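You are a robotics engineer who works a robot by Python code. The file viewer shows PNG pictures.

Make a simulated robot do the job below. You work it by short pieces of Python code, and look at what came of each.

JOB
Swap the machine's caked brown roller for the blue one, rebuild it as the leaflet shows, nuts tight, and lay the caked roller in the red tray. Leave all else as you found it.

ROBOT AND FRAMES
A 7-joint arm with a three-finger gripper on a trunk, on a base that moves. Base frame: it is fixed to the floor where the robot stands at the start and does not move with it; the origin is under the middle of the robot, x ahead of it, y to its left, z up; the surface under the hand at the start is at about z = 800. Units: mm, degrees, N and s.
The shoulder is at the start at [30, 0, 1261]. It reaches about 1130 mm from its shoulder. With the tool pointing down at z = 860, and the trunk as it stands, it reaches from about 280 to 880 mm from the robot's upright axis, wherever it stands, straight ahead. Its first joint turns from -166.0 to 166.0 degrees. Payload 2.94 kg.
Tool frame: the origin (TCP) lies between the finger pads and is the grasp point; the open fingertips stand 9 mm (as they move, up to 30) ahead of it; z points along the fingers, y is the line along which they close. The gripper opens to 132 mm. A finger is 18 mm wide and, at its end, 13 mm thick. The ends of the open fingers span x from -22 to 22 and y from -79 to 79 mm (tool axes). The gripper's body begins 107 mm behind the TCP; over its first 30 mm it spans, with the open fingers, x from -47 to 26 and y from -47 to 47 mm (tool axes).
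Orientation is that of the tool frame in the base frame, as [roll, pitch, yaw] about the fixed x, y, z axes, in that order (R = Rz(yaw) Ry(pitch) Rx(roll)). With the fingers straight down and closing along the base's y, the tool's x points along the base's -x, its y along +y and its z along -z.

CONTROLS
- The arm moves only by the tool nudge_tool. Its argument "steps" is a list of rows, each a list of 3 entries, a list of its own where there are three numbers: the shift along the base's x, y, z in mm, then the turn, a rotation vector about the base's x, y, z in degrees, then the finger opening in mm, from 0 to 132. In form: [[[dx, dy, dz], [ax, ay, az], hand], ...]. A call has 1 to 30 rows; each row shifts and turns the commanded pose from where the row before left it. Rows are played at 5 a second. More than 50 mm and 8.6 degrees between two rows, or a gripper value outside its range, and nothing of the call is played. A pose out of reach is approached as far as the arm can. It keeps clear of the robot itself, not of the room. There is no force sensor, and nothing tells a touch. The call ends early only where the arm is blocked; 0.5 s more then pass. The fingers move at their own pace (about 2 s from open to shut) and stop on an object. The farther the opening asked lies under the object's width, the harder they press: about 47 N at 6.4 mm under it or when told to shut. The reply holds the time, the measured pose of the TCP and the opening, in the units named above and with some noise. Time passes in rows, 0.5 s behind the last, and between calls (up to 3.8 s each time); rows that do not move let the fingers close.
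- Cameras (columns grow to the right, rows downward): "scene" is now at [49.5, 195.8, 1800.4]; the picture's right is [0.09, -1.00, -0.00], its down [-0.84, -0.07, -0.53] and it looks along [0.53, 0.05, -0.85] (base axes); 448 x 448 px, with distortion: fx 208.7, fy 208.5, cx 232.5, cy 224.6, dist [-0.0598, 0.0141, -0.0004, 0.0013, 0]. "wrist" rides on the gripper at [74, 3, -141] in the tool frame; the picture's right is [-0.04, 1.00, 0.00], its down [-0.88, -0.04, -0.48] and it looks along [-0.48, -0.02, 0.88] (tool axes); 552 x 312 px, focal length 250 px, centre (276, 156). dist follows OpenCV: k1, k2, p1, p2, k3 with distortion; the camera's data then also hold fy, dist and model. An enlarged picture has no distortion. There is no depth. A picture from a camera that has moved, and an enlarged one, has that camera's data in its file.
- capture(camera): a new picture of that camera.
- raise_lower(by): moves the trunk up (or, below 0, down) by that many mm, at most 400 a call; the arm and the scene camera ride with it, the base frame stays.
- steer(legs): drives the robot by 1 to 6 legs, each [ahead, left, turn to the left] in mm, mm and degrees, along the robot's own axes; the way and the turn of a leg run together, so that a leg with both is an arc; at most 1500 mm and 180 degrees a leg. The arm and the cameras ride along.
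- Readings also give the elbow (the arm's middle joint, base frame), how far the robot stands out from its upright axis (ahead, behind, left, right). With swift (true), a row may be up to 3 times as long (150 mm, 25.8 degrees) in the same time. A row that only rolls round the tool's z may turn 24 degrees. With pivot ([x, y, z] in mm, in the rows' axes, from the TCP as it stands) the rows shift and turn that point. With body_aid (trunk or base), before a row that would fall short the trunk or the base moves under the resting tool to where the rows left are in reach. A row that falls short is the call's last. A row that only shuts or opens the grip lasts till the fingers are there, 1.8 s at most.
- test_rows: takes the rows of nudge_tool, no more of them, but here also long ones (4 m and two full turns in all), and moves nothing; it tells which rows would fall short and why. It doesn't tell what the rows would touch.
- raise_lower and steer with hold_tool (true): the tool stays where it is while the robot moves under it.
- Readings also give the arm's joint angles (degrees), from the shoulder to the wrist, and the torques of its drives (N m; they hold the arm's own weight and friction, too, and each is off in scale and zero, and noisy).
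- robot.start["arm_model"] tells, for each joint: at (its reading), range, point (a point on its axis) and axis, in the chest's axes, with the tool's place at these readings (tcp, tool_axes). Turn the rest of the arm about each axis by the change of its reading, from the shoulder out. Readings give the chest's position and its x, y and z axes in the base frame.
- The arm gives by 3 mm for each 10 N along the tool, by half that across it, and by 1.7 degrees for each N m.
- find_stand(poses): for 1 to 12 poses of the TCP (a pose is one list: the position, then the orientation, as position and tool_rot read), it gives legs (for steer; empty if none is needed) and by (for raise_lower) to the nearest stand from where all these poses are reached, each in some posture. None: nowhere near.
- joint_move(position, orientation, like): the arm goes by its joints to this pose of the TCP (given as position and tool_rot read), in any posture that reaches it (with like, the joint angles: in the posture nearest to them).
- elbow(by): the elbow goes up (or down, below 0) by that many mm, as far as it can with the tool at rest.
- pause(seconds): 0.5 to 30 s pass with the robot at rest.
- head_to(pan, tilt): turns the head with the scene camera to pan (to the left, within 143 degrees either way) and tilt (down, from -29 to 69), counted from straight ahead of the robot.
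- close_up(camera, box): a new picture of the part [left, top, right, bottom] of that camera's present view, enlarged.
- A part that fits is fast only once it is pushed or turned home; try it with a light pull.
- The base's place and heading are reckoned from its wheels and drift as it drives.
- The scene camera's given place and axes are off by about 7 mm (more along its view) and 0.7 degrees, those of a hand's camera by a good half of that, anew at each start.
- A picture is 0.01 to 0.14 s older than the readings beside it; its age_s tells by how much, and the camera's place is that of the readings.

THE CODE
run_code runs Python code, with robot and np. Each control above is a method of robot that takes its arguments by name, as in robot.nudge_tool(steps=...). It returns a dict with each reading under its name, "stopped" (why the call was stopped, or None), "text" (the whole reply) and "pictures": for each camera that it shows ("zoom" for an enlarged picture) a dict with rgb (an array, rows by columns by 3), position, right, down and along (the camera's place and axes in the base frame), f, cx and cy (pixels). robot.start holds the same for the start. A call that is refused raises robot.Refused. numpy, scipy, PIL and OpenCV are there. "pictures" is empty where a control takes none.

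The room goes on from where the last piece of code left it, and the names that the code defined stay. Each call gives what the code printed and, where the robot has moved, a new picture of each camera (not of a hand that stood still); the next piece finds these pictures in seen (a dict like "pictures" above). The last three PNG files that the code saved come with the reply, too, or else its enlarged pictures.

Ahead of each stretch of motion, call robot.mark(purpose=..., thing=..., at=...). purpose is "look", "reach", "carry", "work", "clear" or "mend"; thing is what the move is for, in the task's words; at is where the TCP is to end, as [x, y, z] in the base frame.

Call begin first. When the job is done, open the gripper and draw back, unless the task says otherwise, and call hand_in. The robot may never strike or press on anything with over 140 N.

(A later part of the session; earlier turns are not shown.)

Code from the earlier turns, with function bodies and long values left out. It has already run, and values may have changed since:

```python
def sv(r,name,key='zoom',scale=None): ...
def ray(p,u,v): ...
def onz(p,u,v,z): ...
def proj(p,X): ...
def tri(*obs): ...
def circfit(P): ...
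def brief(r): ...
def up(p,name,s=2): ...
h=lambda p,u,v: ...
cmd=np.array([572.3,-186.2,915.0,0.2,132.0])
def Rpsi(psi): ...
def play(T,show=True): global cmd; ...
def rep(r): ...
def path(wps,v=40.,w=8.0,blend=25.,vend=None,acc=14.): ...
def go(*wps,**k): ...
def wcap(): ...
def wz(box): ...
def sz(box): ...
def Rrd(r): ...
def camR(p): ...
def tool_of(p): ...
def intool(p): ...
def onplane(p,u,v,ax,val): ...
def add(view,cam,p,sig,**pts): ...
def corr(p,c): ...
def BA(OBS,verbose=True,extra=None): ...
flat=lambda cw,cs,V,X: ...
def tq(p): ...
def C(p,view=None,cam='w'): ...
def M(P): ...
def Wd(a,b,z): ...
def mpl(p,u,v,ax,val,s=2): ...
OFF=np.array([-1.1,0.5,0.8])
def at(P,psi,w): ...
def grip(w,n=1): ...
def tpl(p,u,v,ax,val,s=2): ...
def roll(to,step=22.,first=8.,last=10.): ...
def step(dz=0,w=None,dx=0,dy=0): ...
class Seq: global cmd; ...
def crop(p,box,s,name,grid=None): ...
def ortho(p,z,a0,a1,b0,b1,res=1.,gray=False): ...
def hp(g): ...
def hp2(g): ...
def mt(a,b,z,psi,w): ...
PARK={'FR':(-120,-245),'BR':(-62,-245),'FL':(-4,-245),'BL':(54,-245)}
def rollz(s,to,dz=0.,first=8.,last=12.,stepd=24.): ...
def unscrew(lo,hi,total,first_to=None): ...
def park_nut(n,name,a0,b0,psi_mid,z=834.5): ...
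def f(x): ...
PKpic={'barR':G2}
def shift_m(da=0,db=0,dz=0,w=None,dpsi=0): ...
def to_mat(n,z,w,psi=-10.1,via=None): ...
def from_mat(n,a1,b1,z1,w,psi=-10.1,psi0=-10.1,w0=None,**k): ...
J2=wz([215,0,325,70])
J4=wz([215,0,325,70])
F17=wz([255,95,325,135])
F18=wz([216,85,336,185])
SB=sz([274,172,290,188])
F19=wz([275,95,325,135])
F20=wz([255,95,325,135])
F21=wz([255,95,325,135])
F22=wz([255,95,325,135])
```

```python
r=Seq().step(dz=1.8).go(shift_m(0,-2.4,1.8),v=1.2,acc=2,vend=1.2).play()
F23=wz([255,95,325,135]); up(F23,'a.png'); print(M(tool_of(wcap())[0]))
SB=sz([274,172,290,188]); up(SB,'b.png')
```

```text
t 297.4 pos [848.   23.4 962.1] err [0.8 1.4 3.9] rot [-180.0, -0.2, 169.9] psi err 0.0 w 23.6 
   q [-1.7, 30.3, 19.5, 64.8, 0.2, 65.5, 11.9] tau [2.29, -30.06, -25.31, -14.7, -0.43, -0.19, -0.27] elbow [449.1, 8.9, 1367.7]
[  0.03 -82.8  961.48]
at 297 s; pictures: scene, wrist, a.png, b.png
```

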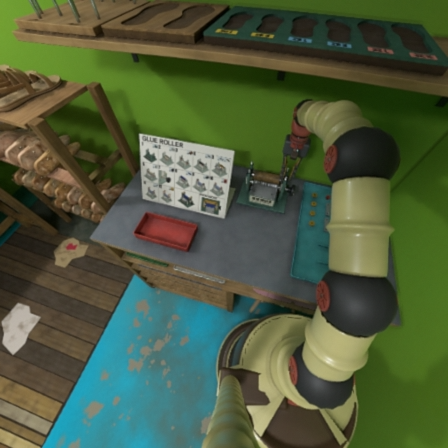

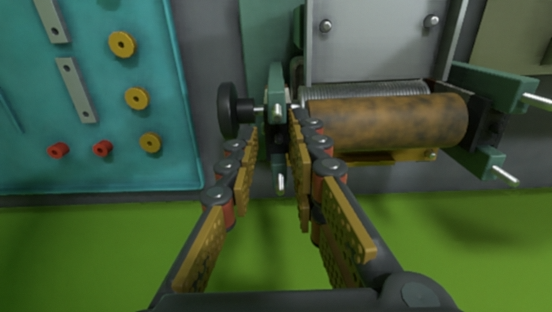

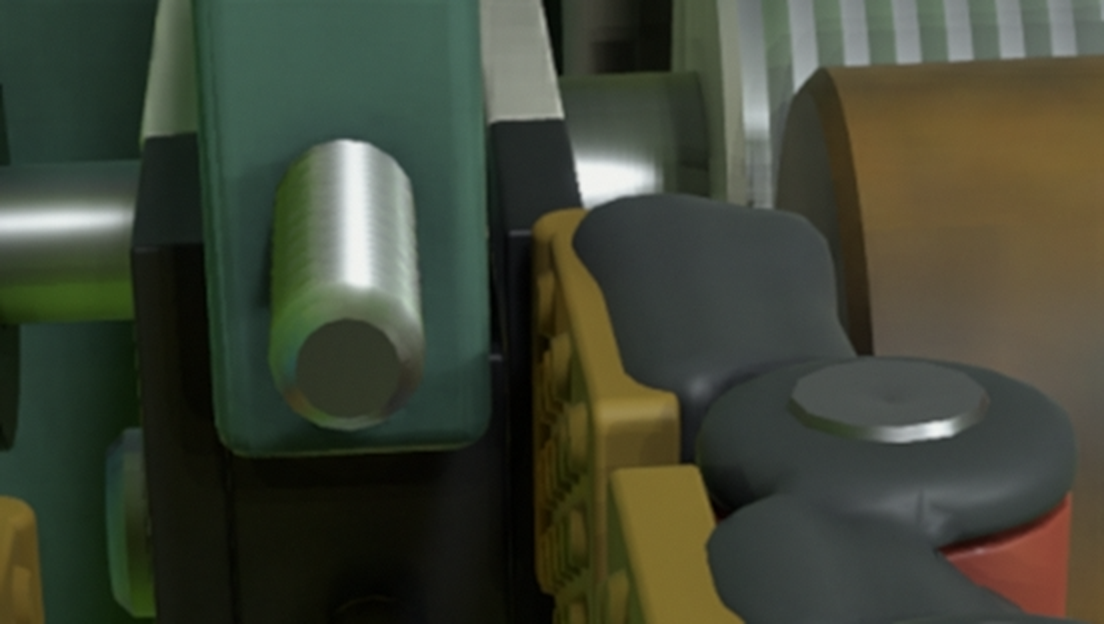

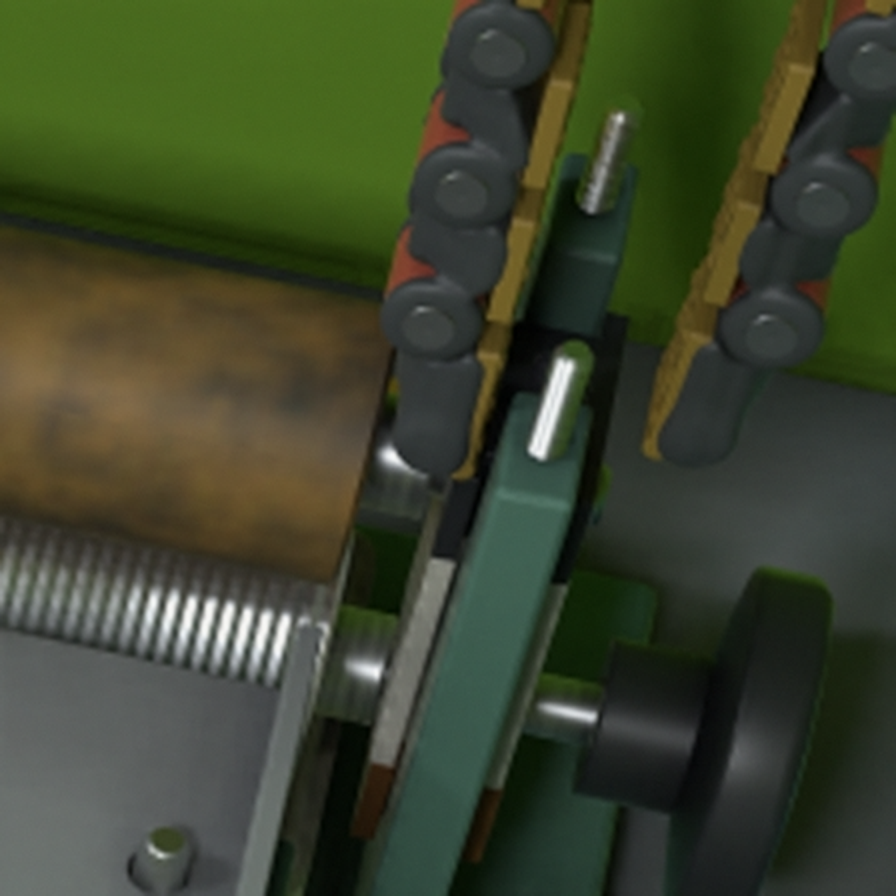

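```python
r=Seq().go(shift_m(0,-2.2,0.9),v=1.2,acc=2,vend=1.2).play()
F24=wz([255,95,325,135]); up(F24,'a.png'); print(M(tool_of(wcap())[0]))
SB=sz([274,172,290,188]); up(SB,'b.png')
```

```text
t 298.1 pos [847.5  20.9 961.3] err [0.7 1.1 2.2] rot [179.9, -0.3, 169.9] psi err 0.0 w 24.1 
   q [-1.5, 30.0, 19.6, 65.1, 0.2, 65.3, 11.6] tau [3.78, -32.31, -25.63, -14.25, -1.07, 0.46, -0.2] elbow [450.2, 5.1, 1369.0]
[ -0.2  -85.39 961.84]
at 298 s; pictures: scene, wrist, a.png, b.png
```

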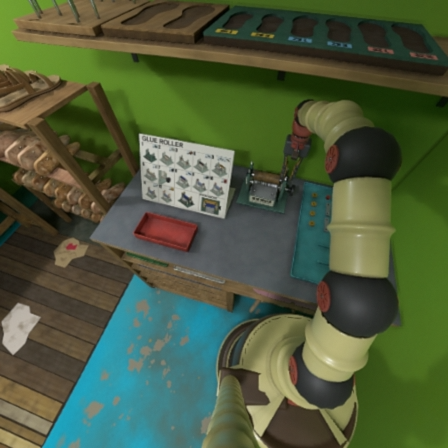

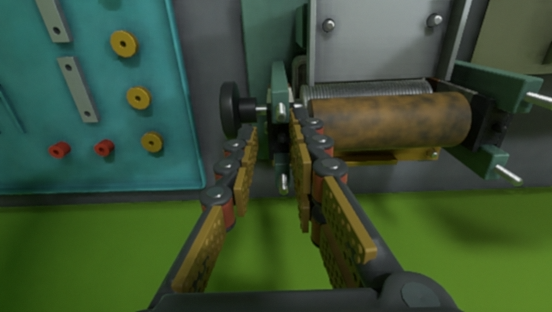

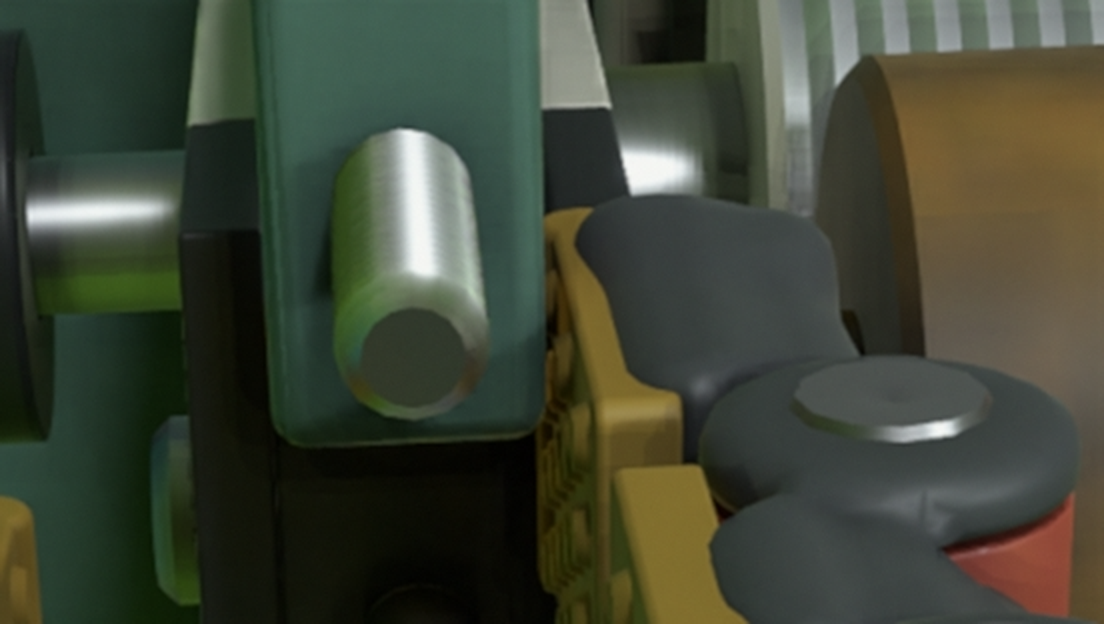

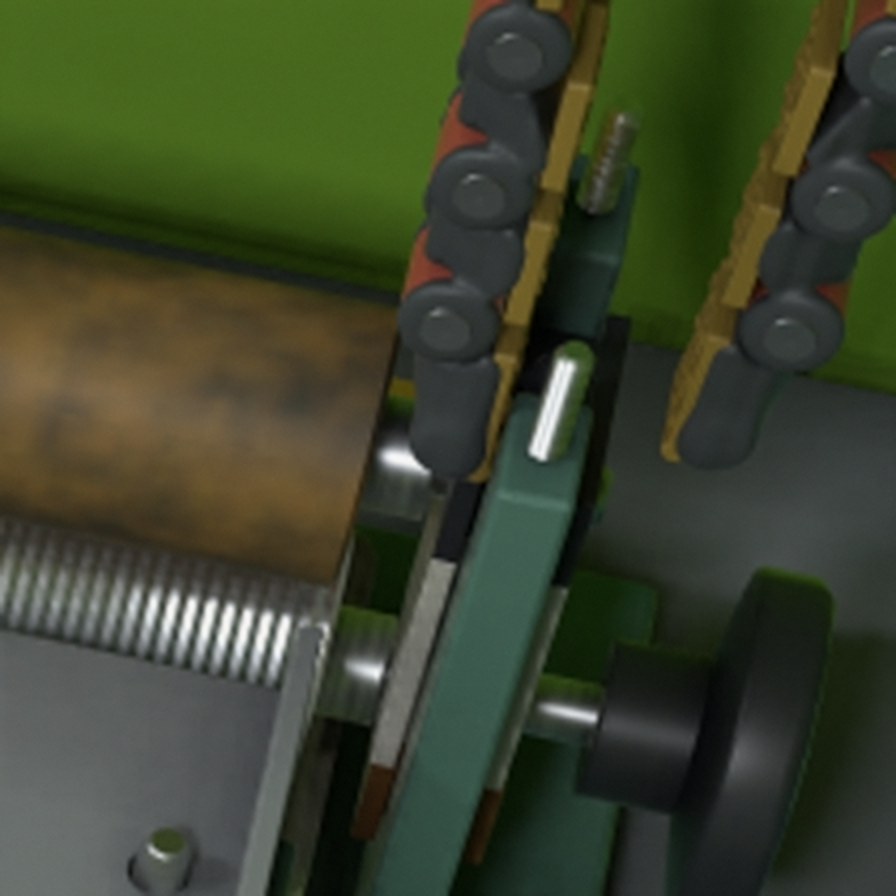

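```python
print(M(cmd[:3]+OFF))
r=Seq().go(mt(0,-85,962.5,-10.1,24),mt(0,-80.4,962,-10.1,24),mt(0,-80.4,958,-10.1,24),blend=1.5,v=2.5,acc=2,vend=1.5).play()
F25=wz([255,95,325,135]); up(F25,'a.png'); print(M(tool_of(wcap())[0]))
r=Seq().go(mt(0,-83.2,956,-10.1,24),v=0.8,acc=1,vend=0.8).play()
F26=wz([255,95,325,135]); up(F26,'b.png'); print(M(tool_of(wcap())[0]))
SB=sz([274,172,290,188]); up(SB,'c.png')
```

```text
[  0.  -88.4 959.9]
t 299.4 pos [849.1  27.2 962. ] err [ 0.9 -0.5  4.8] rot [-179.9, -0.3, 169.8] psi err -0.1 w 23.7 
   q [-2.1, 30.3, 19.5, 64.7, 0.0, 65.5, 12.3] tau [-0.38, -30.07, -24.91, -14.28, 0.22, -0.04, -0.25] elbow [451.6, 9.0, 1367.1]
[  0.8  -80.42 960.44]
t 300.6 pos [847.3  26.3 960. ] err [-0.4  1.4  4.8] rot [179.7, -0.2, 170.0] psi err 0.1 w 24.1 
   q [-1.9, 30.2, 19.6, 64.9, 0.3, 65.2, 11.9] tau [3.09, -28.64, -23.14, -12.59, -0.84, 0.03, -0.24] elbow [451.2, 11.4, 1366.1]
[  0.57 -80.14 960.37]
at 301 s; pictures: scene, wrist, a.png, b.png, c.png
```

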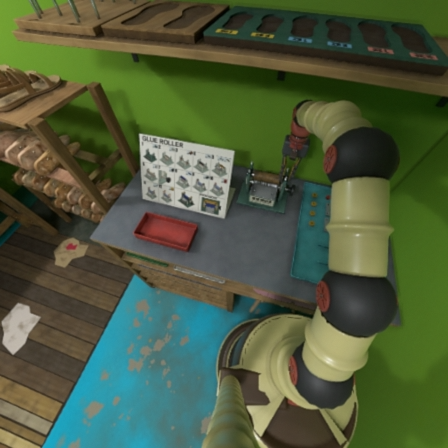

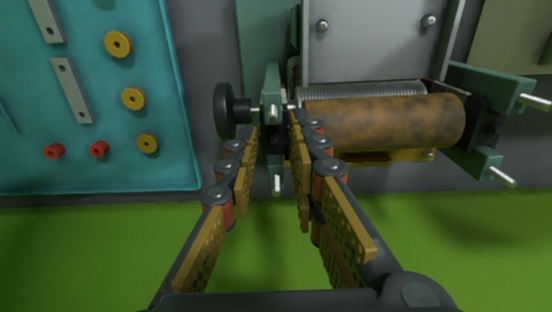

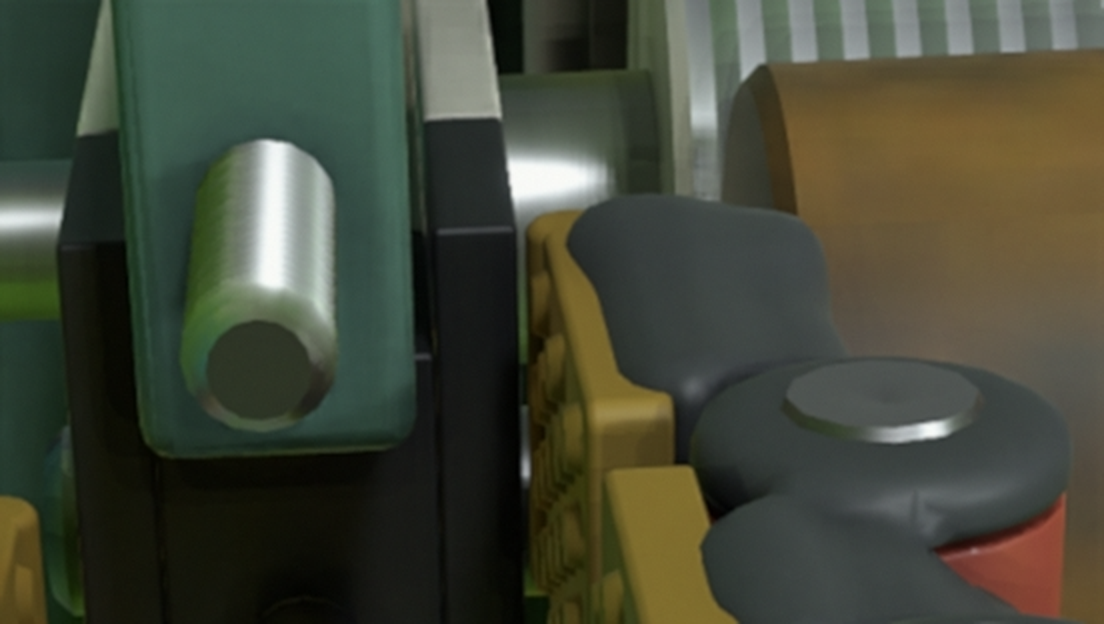

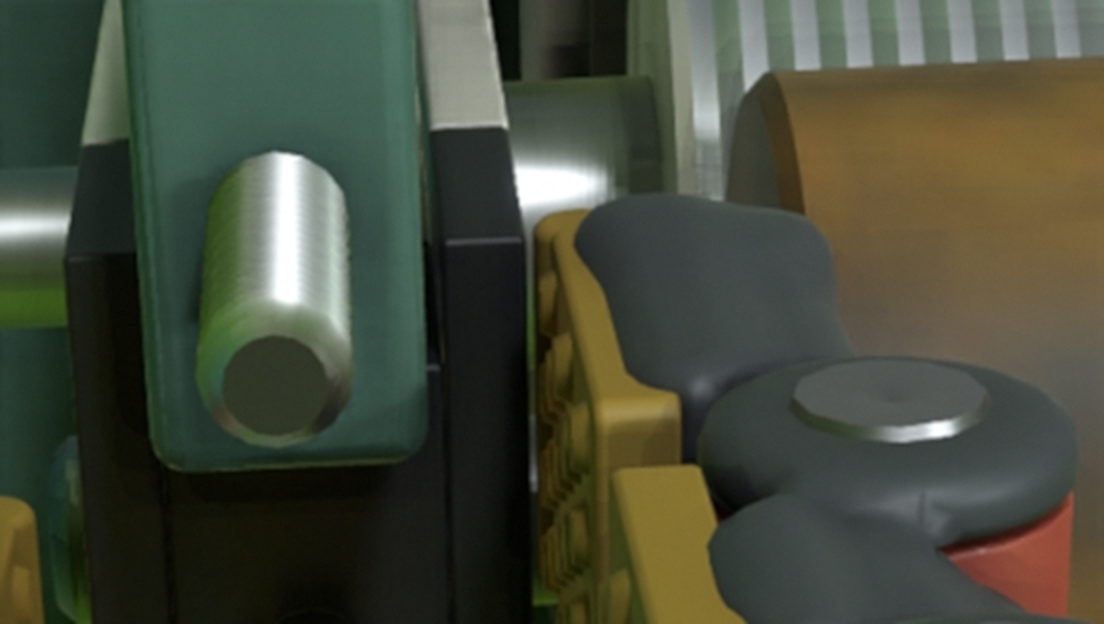

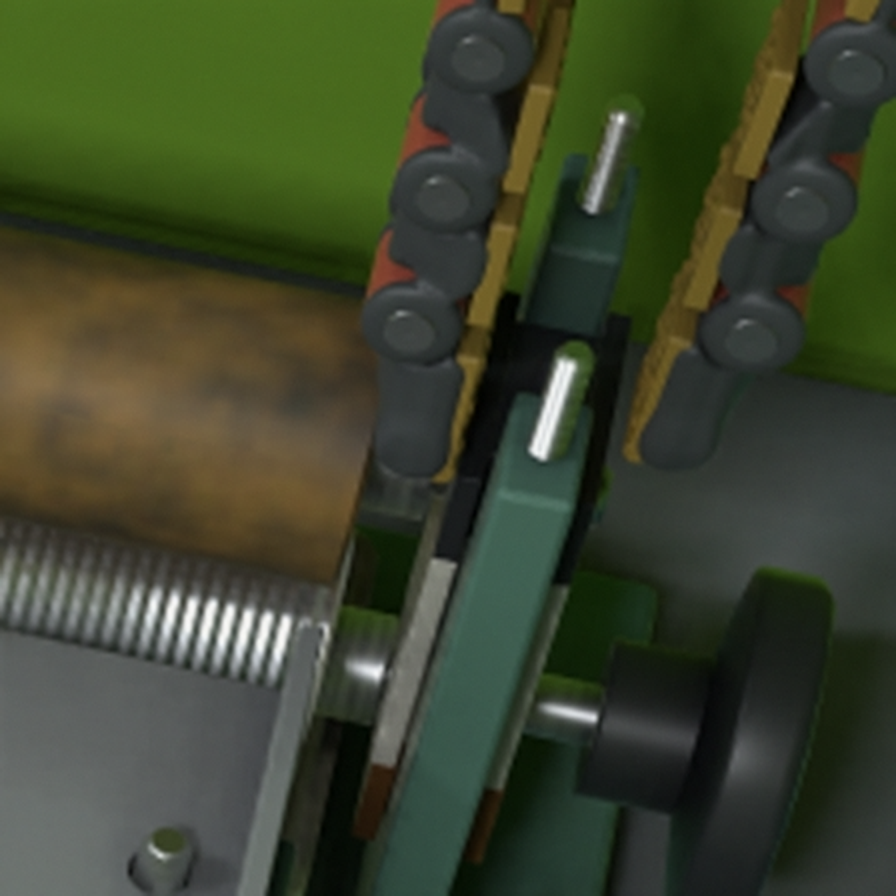

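```python
r=Seq().go(mt(0,-84.2,958,-10.1,24),v=0.8,acc=1,vend=0.8).play()
F27=wz([255,95,325,135]); up(F27,'a.png'); print(M(tool_of(wcap())[0]))
SB=sz([274,172,290,188]); up(SB,'b.png')
```

```text
t 301.4 pos [848.7  24.  959.3] err [1.2 0.1 2.1] rot [179.7, -0.2, 170.0] psi err 0.1 w 24.1 
   q [-1.7, 30.1, 19.7, 65.0, 0.3, 65.1, 11.8] tau [3.35, -32.14, -25.38, -14.07, -1.13, 0.96, -0.17] elbow [448.5, 7.6, 1369.5]
[ -0.6  -82.24 959.4 ]
at 301 s; pictures: scene, wrist, a.png, b.png
```

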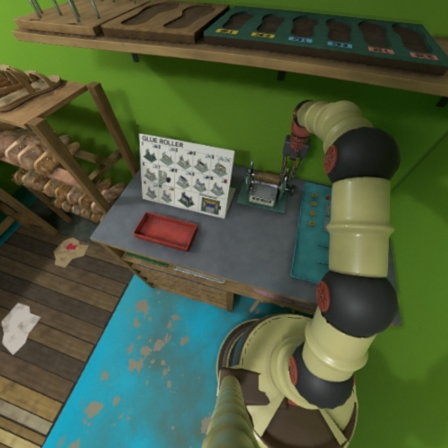

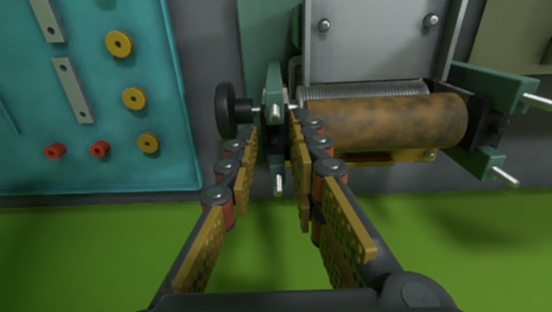

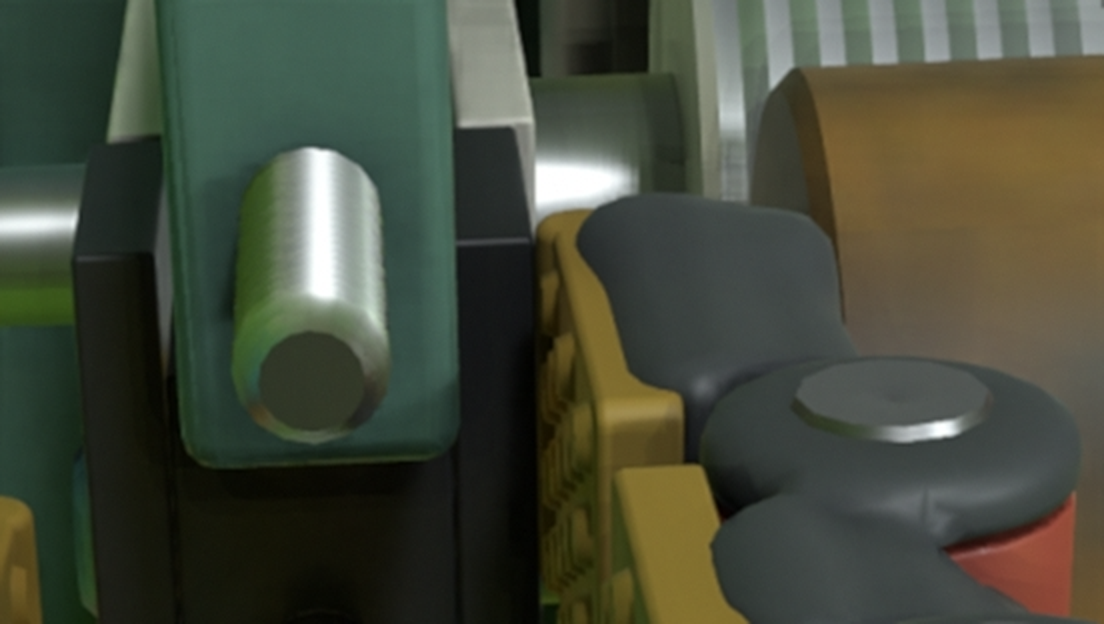

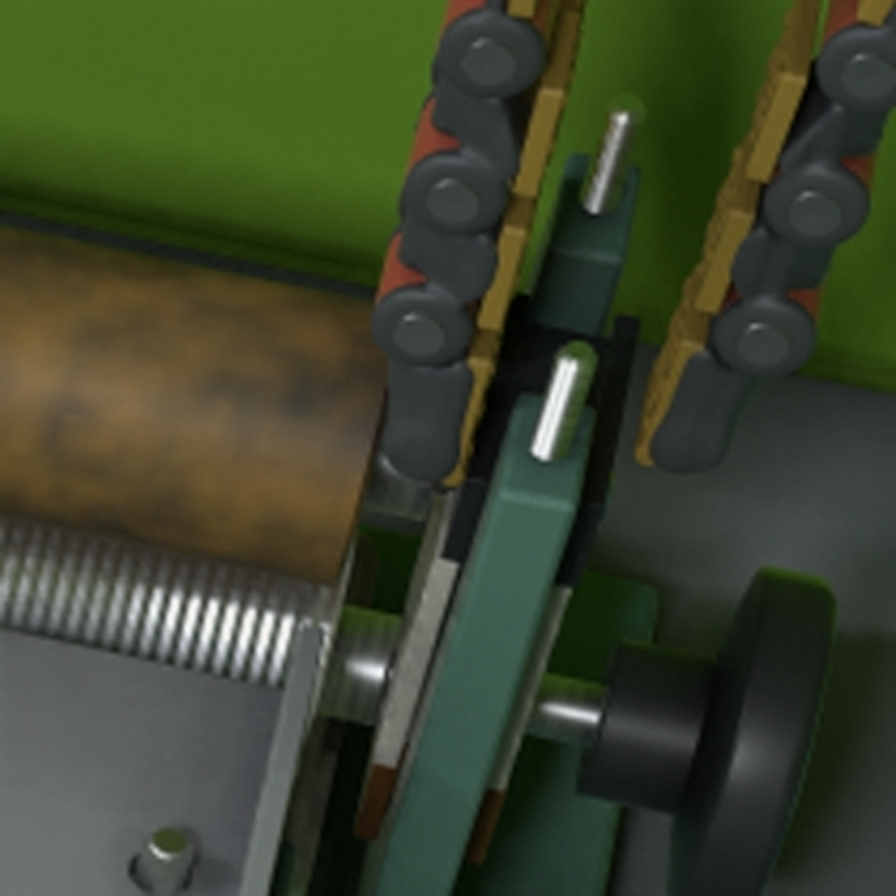

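```python
r=Seq().go(mt(0,-82.4,957.5,-10.1,24),mt(0,-82.2,953,-10.1,24),blend=1,v=1.5,acc=1.5,vend=1).play()
F28=wz([255,95,325,135]); up(F28,'a.png'); print(M(tool_of(wcap())[0]))
SB=sz([274,172,290,188]); up(SB,'b.png')
```

```text
t 302.5 pos [848.1  26.8 958.8] err [0.2 0.9 6.6] rot [179.9, 0.0, 169.9] psi err 0.0 w 24.1 
   q [-1.9, 30.1, 19.8, 65.1, 0.1, 64.7, 12.1] tau [2.56, -27.78, -23.11, -12.83, -0.53, 0.37, -0.26] elbow [449.5, 11.7, 1368.1]
[  0.36 -80.85 959.28]
at 303 s; pictures: scene, wrist, a.png, b.png
```

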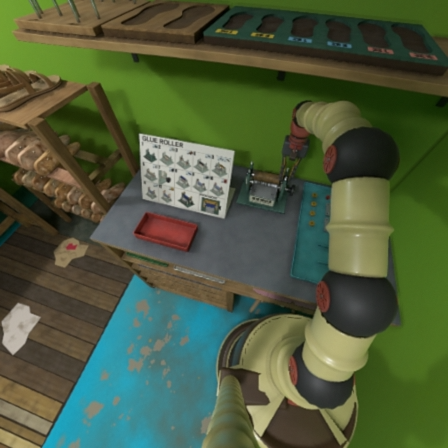

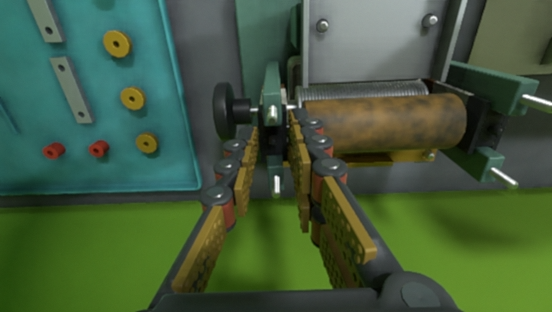

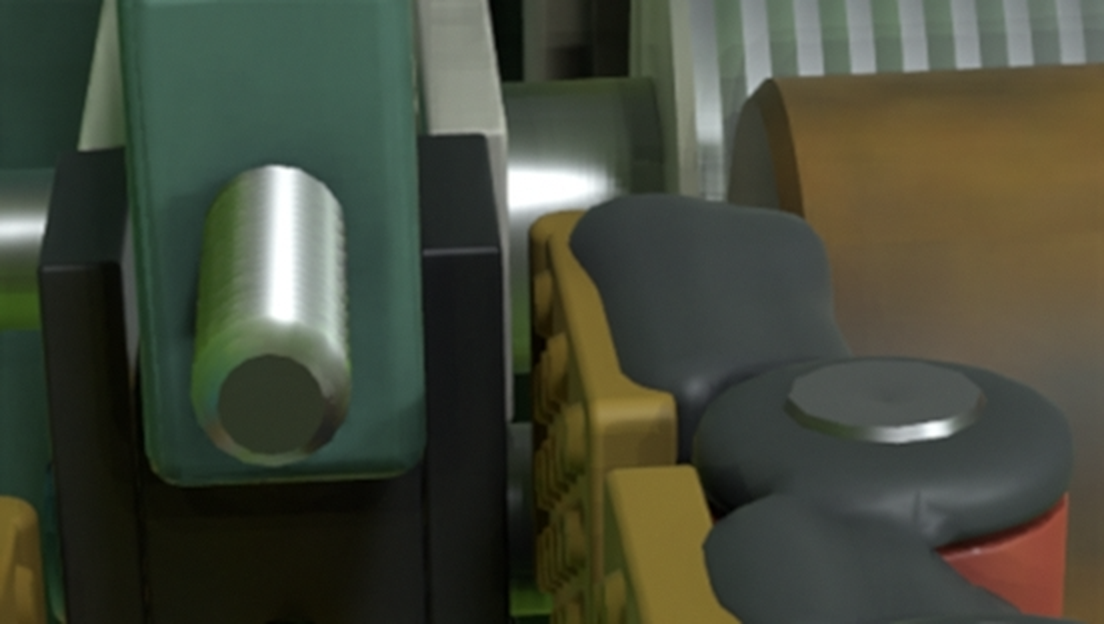

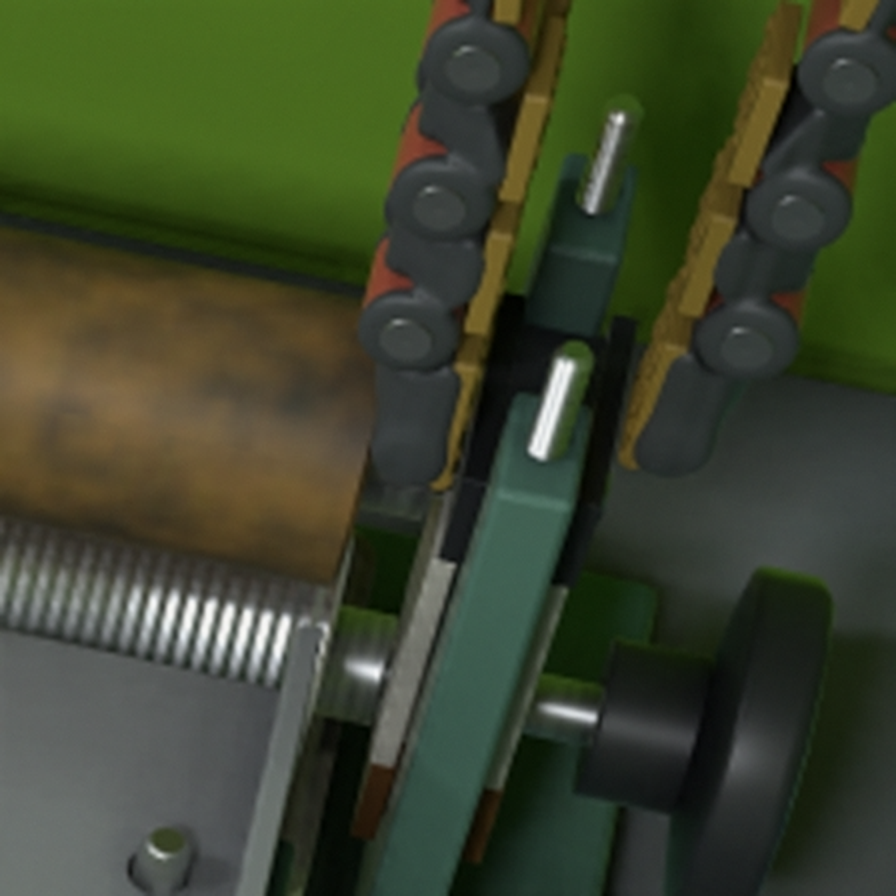

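```python
r=Seq().go(mt(0,-83.4,957.5,-10.1,24),mt(0,-83.5,955,-10.1,24),blend=0.5,v=2,acc=2,vend=1).play()
F29=wz([255,95,325,135]); up(F29,'a.png'); print(M(tool_of(wcap())[0]))
SB=sz([274,172,290,188]); up(SB,'b.png')
```

```text
t 303.8 pos [847.8  24.5 956.3] err [ 0.2 -0.1  2.1] rot [179.9, -0.1, 170.0] psi err 0.1 w 24.1 
   q [-1.8, 30.1, 19.8, 65.1, 0.2, 64.7, 11.9] tau [1.69, -32.16, -26.63, -15.25, -0.58, 0.21, -0.19] elbow [449.6, 10.8, 1368.4]
[ -0.12 -81.79 956.31]
at 304 s; pictures: scene, wrist, a.png, b.png
```

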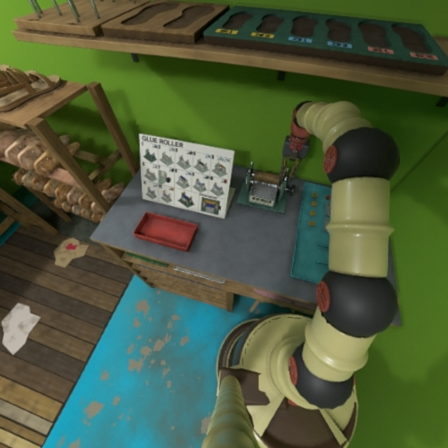

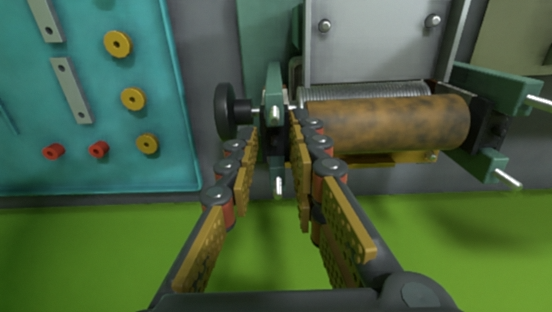

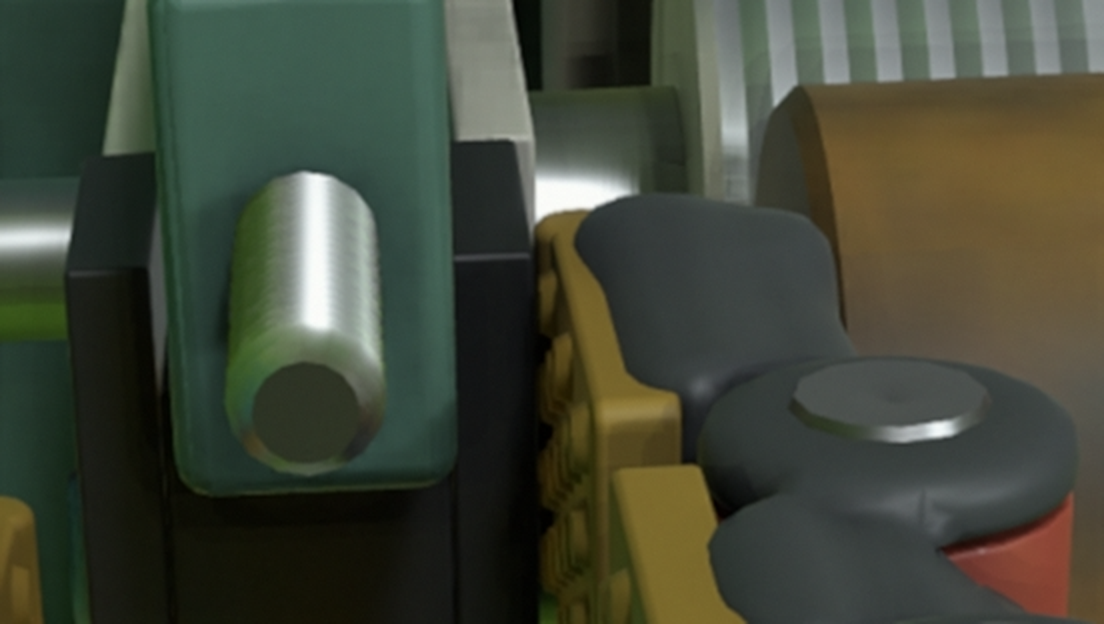

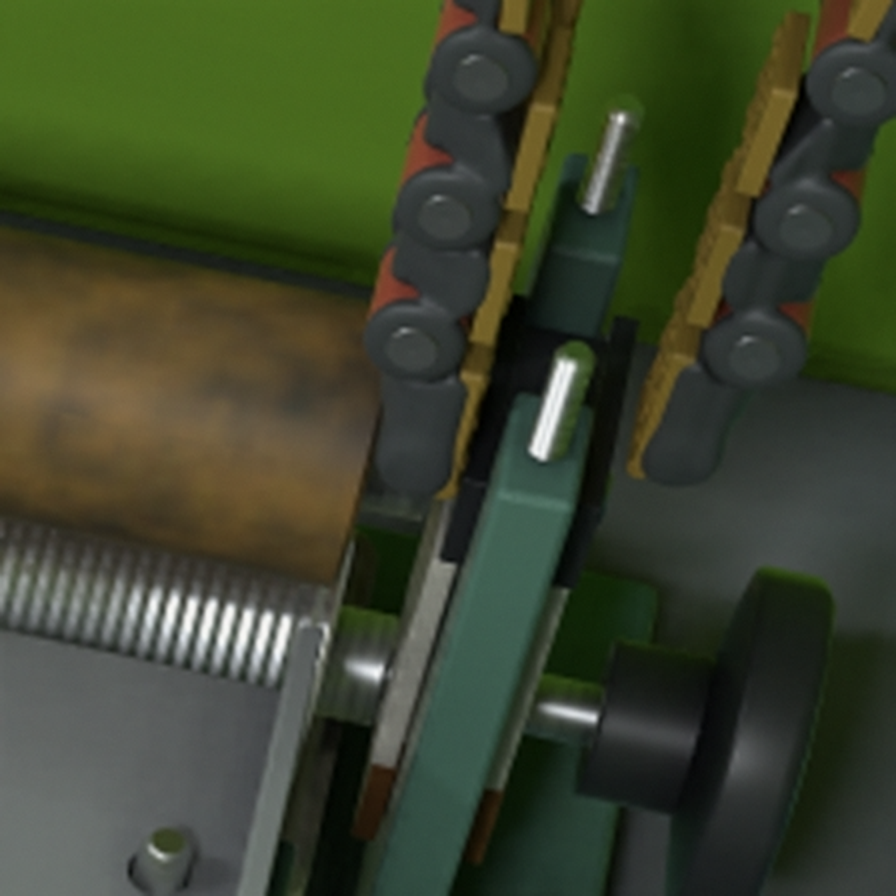

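```python
robot.mark(purpose="carry",thing="right black block",at=Wd(*PARK['blkR'],845).round(1).tolist())
s=Seq(); s.T=[np.array(mt(0,-82.0,955,-10.1,20))]; s.grip(13); s.play()
K1=wz([216,85,336,185]); up(K1,'a.png'); print(M(tool_of(wcap())[0]))
r=Seq().go(mt(0,-81.4,958,-10.1,13),mt(0,-81.2,995,-10.1,13),blend=2,v=7,acc=2.5,vend=5).play()
BLK={'R':np.array(mt(0,-81.3,955,-10.1,13))}
K2=wz([216,85,336,185]); up(K2,'b.png'); print(M(tool_of(wcap())[0]))
SB=sz([262,157,302,197]); up(SB,'c.png')
```

```text
t 305.2 pos [847.2  27.3 955.4] err [-0.7  1.2  1.2] rot [-180.0, -0.2, 170.0] psi err 0.1 w 21.1 
   q [-2.0, 30.1, 19.8, 65.2, 0.2, 64.7, 12.0] tau [2.18, -33.39, -26.97, -14.98, -0.67, 0.62, -0.24] elbow [450.0, 8.9, 1364.6]
[  0.25 -80.29 955.83]
t 307.2 pos [847.5  26.7 995.8] err [-0.5 -0.2  1.6] rot [-179.9, -0.3, 170.1] psi err 0.2 w 21.1 
   q [-2.0, 29.2, 17.9, 63.9, 0.1, 69.0, 12.0] tau [1.24, -32.43, -27.13, -15.95, -0.16, 0.32, -0.25] elbow [440.8, 10.4, 1381.4]
[ -1.32 -80.25 996.49]
at 307 s; pictures: scene, wrist, a.png, b.png, c.png
```

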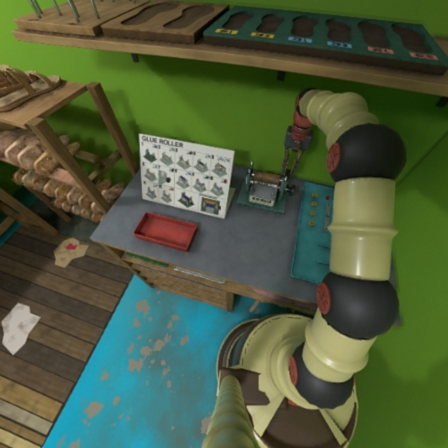

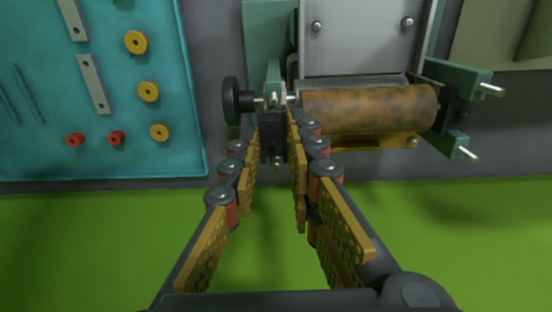

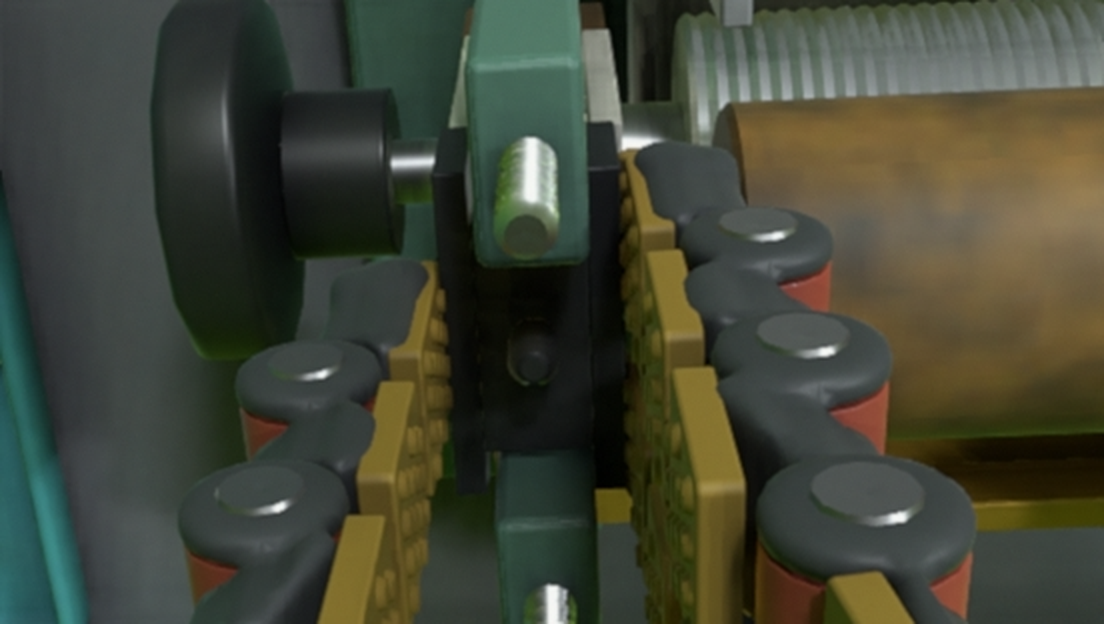

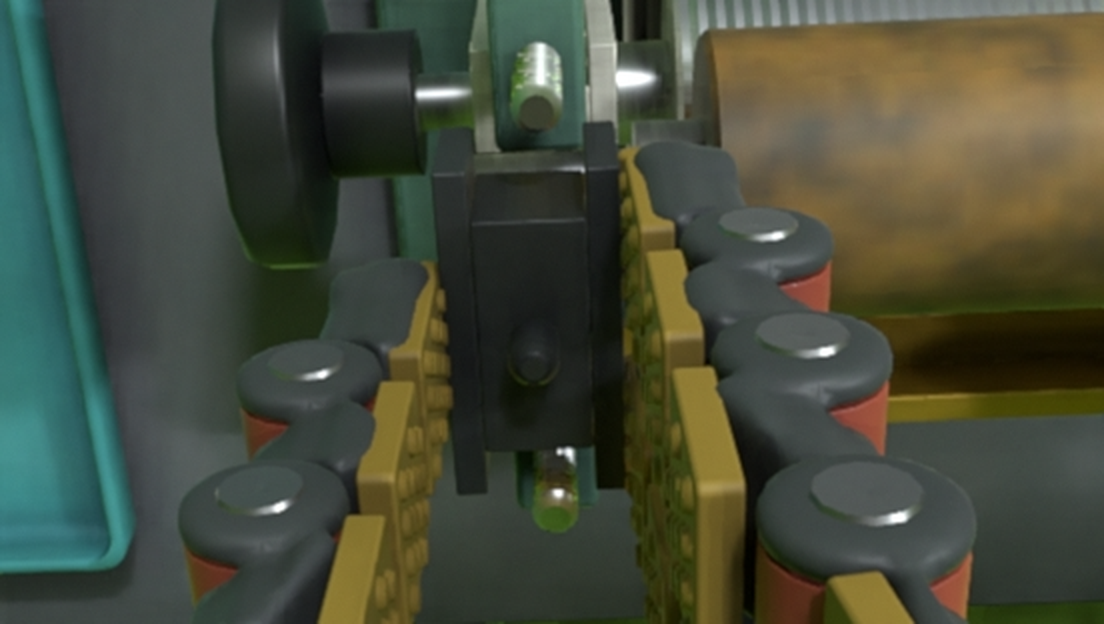

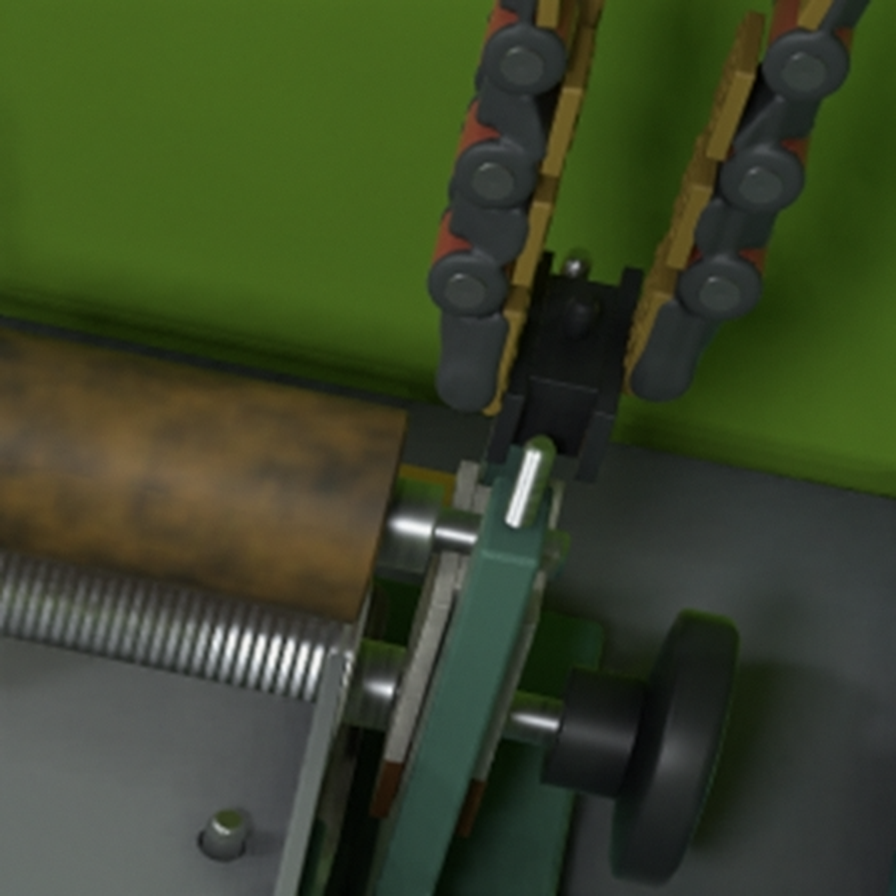

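```python
to_mat('blkR',844.5,13)
robot.mark(purpose="clear",thing="right black block",at=Wd(*PARK['blkR'],900).round(1).tolist())
K3=wz([216,85,336,185])
grip(33)
G2=wz([216,85,336,185]); up(G2,'a.png'); PKpic['blkR']=G2
robot.mark(purpose="reach",thing="caked roller",at=Wd(0,1,936).round(1).tolist())
a,b=PARK['blkR']
r=go(mt(a,b,900,-10.1,33),mt(-60,-215,1020,-45,50),mt(-0.5,1,1022,-100.1,60),mt(-0.5,1,936,-100.1,60),blend=[40,60,35],vend=3,acc=9)
J5=wz([215,0,325,70]); up(J5,'b.png'); print(M(tool_of(wcap())[0]))
J6=wz([216,195,336,275]); up(J6,'c.png')
```

```text
t 311.9 pos [ 692.6 -240.   845.7] err [-1.1  1.   2. ] rot [-179.9, -0.3, 170.1] psi err 0.2 w 21.1 
   q [23.6, 19.8, 31.5, 83.5, 0.1, 45.1, -13.6] tau [0.82, -28.69, -24.86, -13.08, -0.21, 0.2, -0.25] elbow [395.1, -112.6, 1380.3]
at [-105.92 -371.28  844.92]
t 312.9 pos [ 692.5 -239.8  846. ] err [-1.2  1.2  2.3] rot [180.0, -0.3, 170.1] psi err 0.2 w 33.5 
   q [23.7, 19.8, 31.5, 83.5, 0.1, 45.2, -13.6] tau [1.08, -28.11, -25.2, -12.96, -0.22, 0.25, -0.22] elbow [395.1, -112.6, 1380.3]
t 318.2 pos [859.4 109.1 937. ] err [-2.6  1.2  1.8] rot [-179.9, -0.2, 79.7] psi err -0.2 w 59.8 
   q [-8.3, 34.0, 19.2, 61.8, 0.3, 64.6, 108.5] tau [1.08, -34.62, -27.48, -15.74, -0.13, 0.2, -0.28] elbow [462.7, 49.0, 1347.8]
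[ -0.81   1.51 936.93]
at 318 s; pictures: scene, wrist, a.png, b.png, c.png
```

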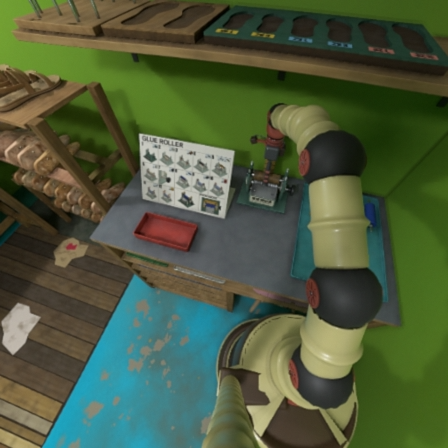

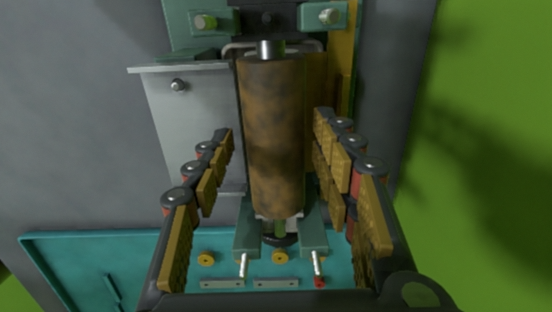

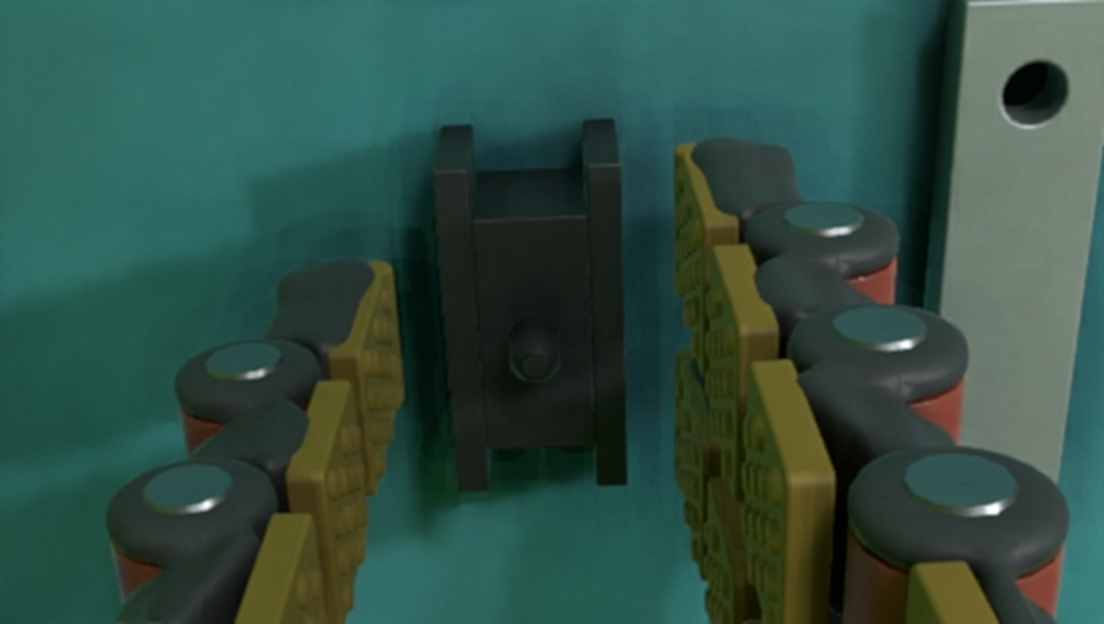

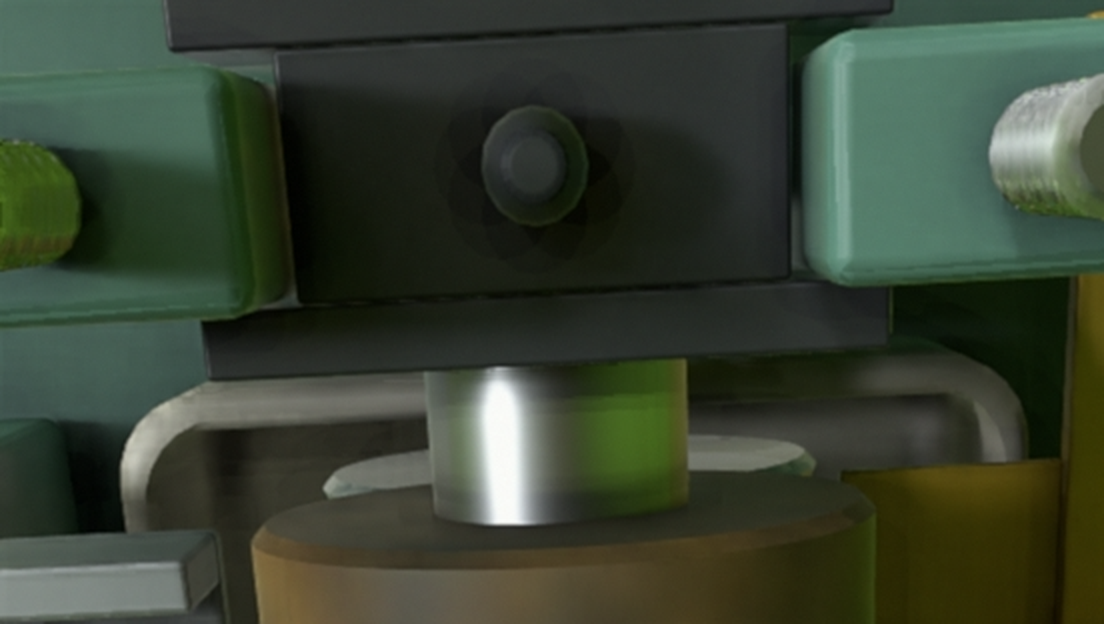

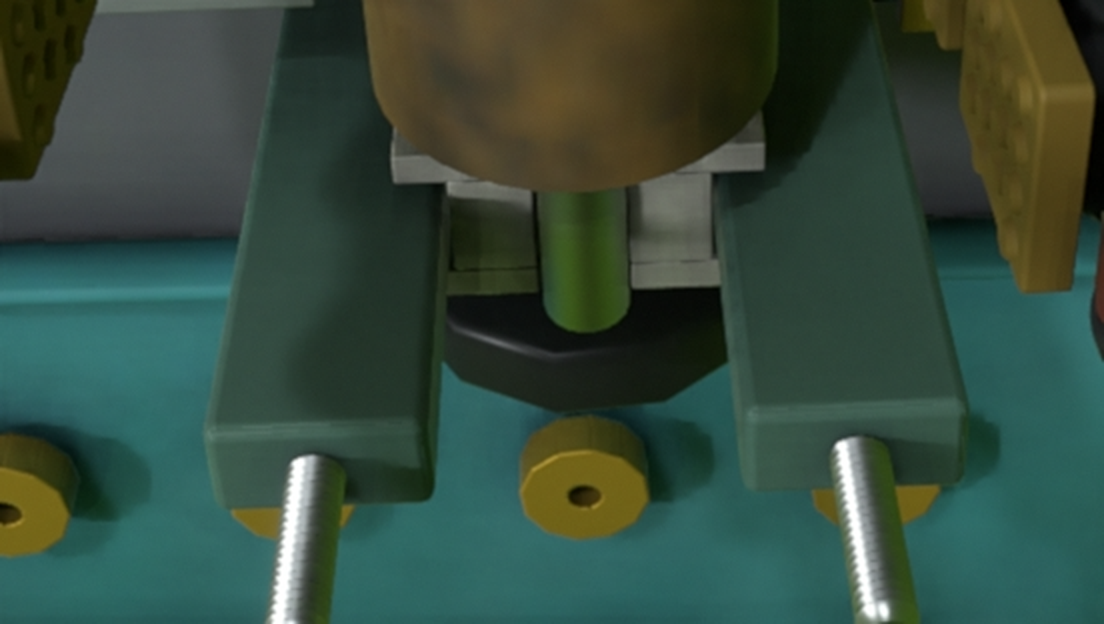

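```python
robot.mark(purpose="work",thing="caked roller",at=Wd(0,-4,936).round(1).tolist())
s=Seq(); s.T=[shift_m(1.0,0,0,w=50)]; s.grip(37); s.play(show=False)
r=Seq().go(shift_m(0,-7.8,0),v=2.5,acc=2,vend=1.5).play()
J7=wz([215,0,325,70]); up(J7,'a.png'); print(M(tool_of(wcap())[0]))
SB=sz([235,150,305,220]); up(SB,'b.png')
```

```text
t 320.9 pos [861.1 104.7 936.1] err [-0.5  4.7  0.9] rot [-180.0, -0.1, 80.0] psi err 0.1 w 43.6 
   q [-7.9, 33.9, 19.3, 61.9, 0.3, 64.5, 107.9] tau [7.88, -34.5, -27.23, -14.68, -2.28, 0.89, -0.28] elbow [466.3, 46.9, 1347.9]
[ -0.49  -1.9  936.89]
at 321 s; pictures: scene, wrist, a.png, b.png
```

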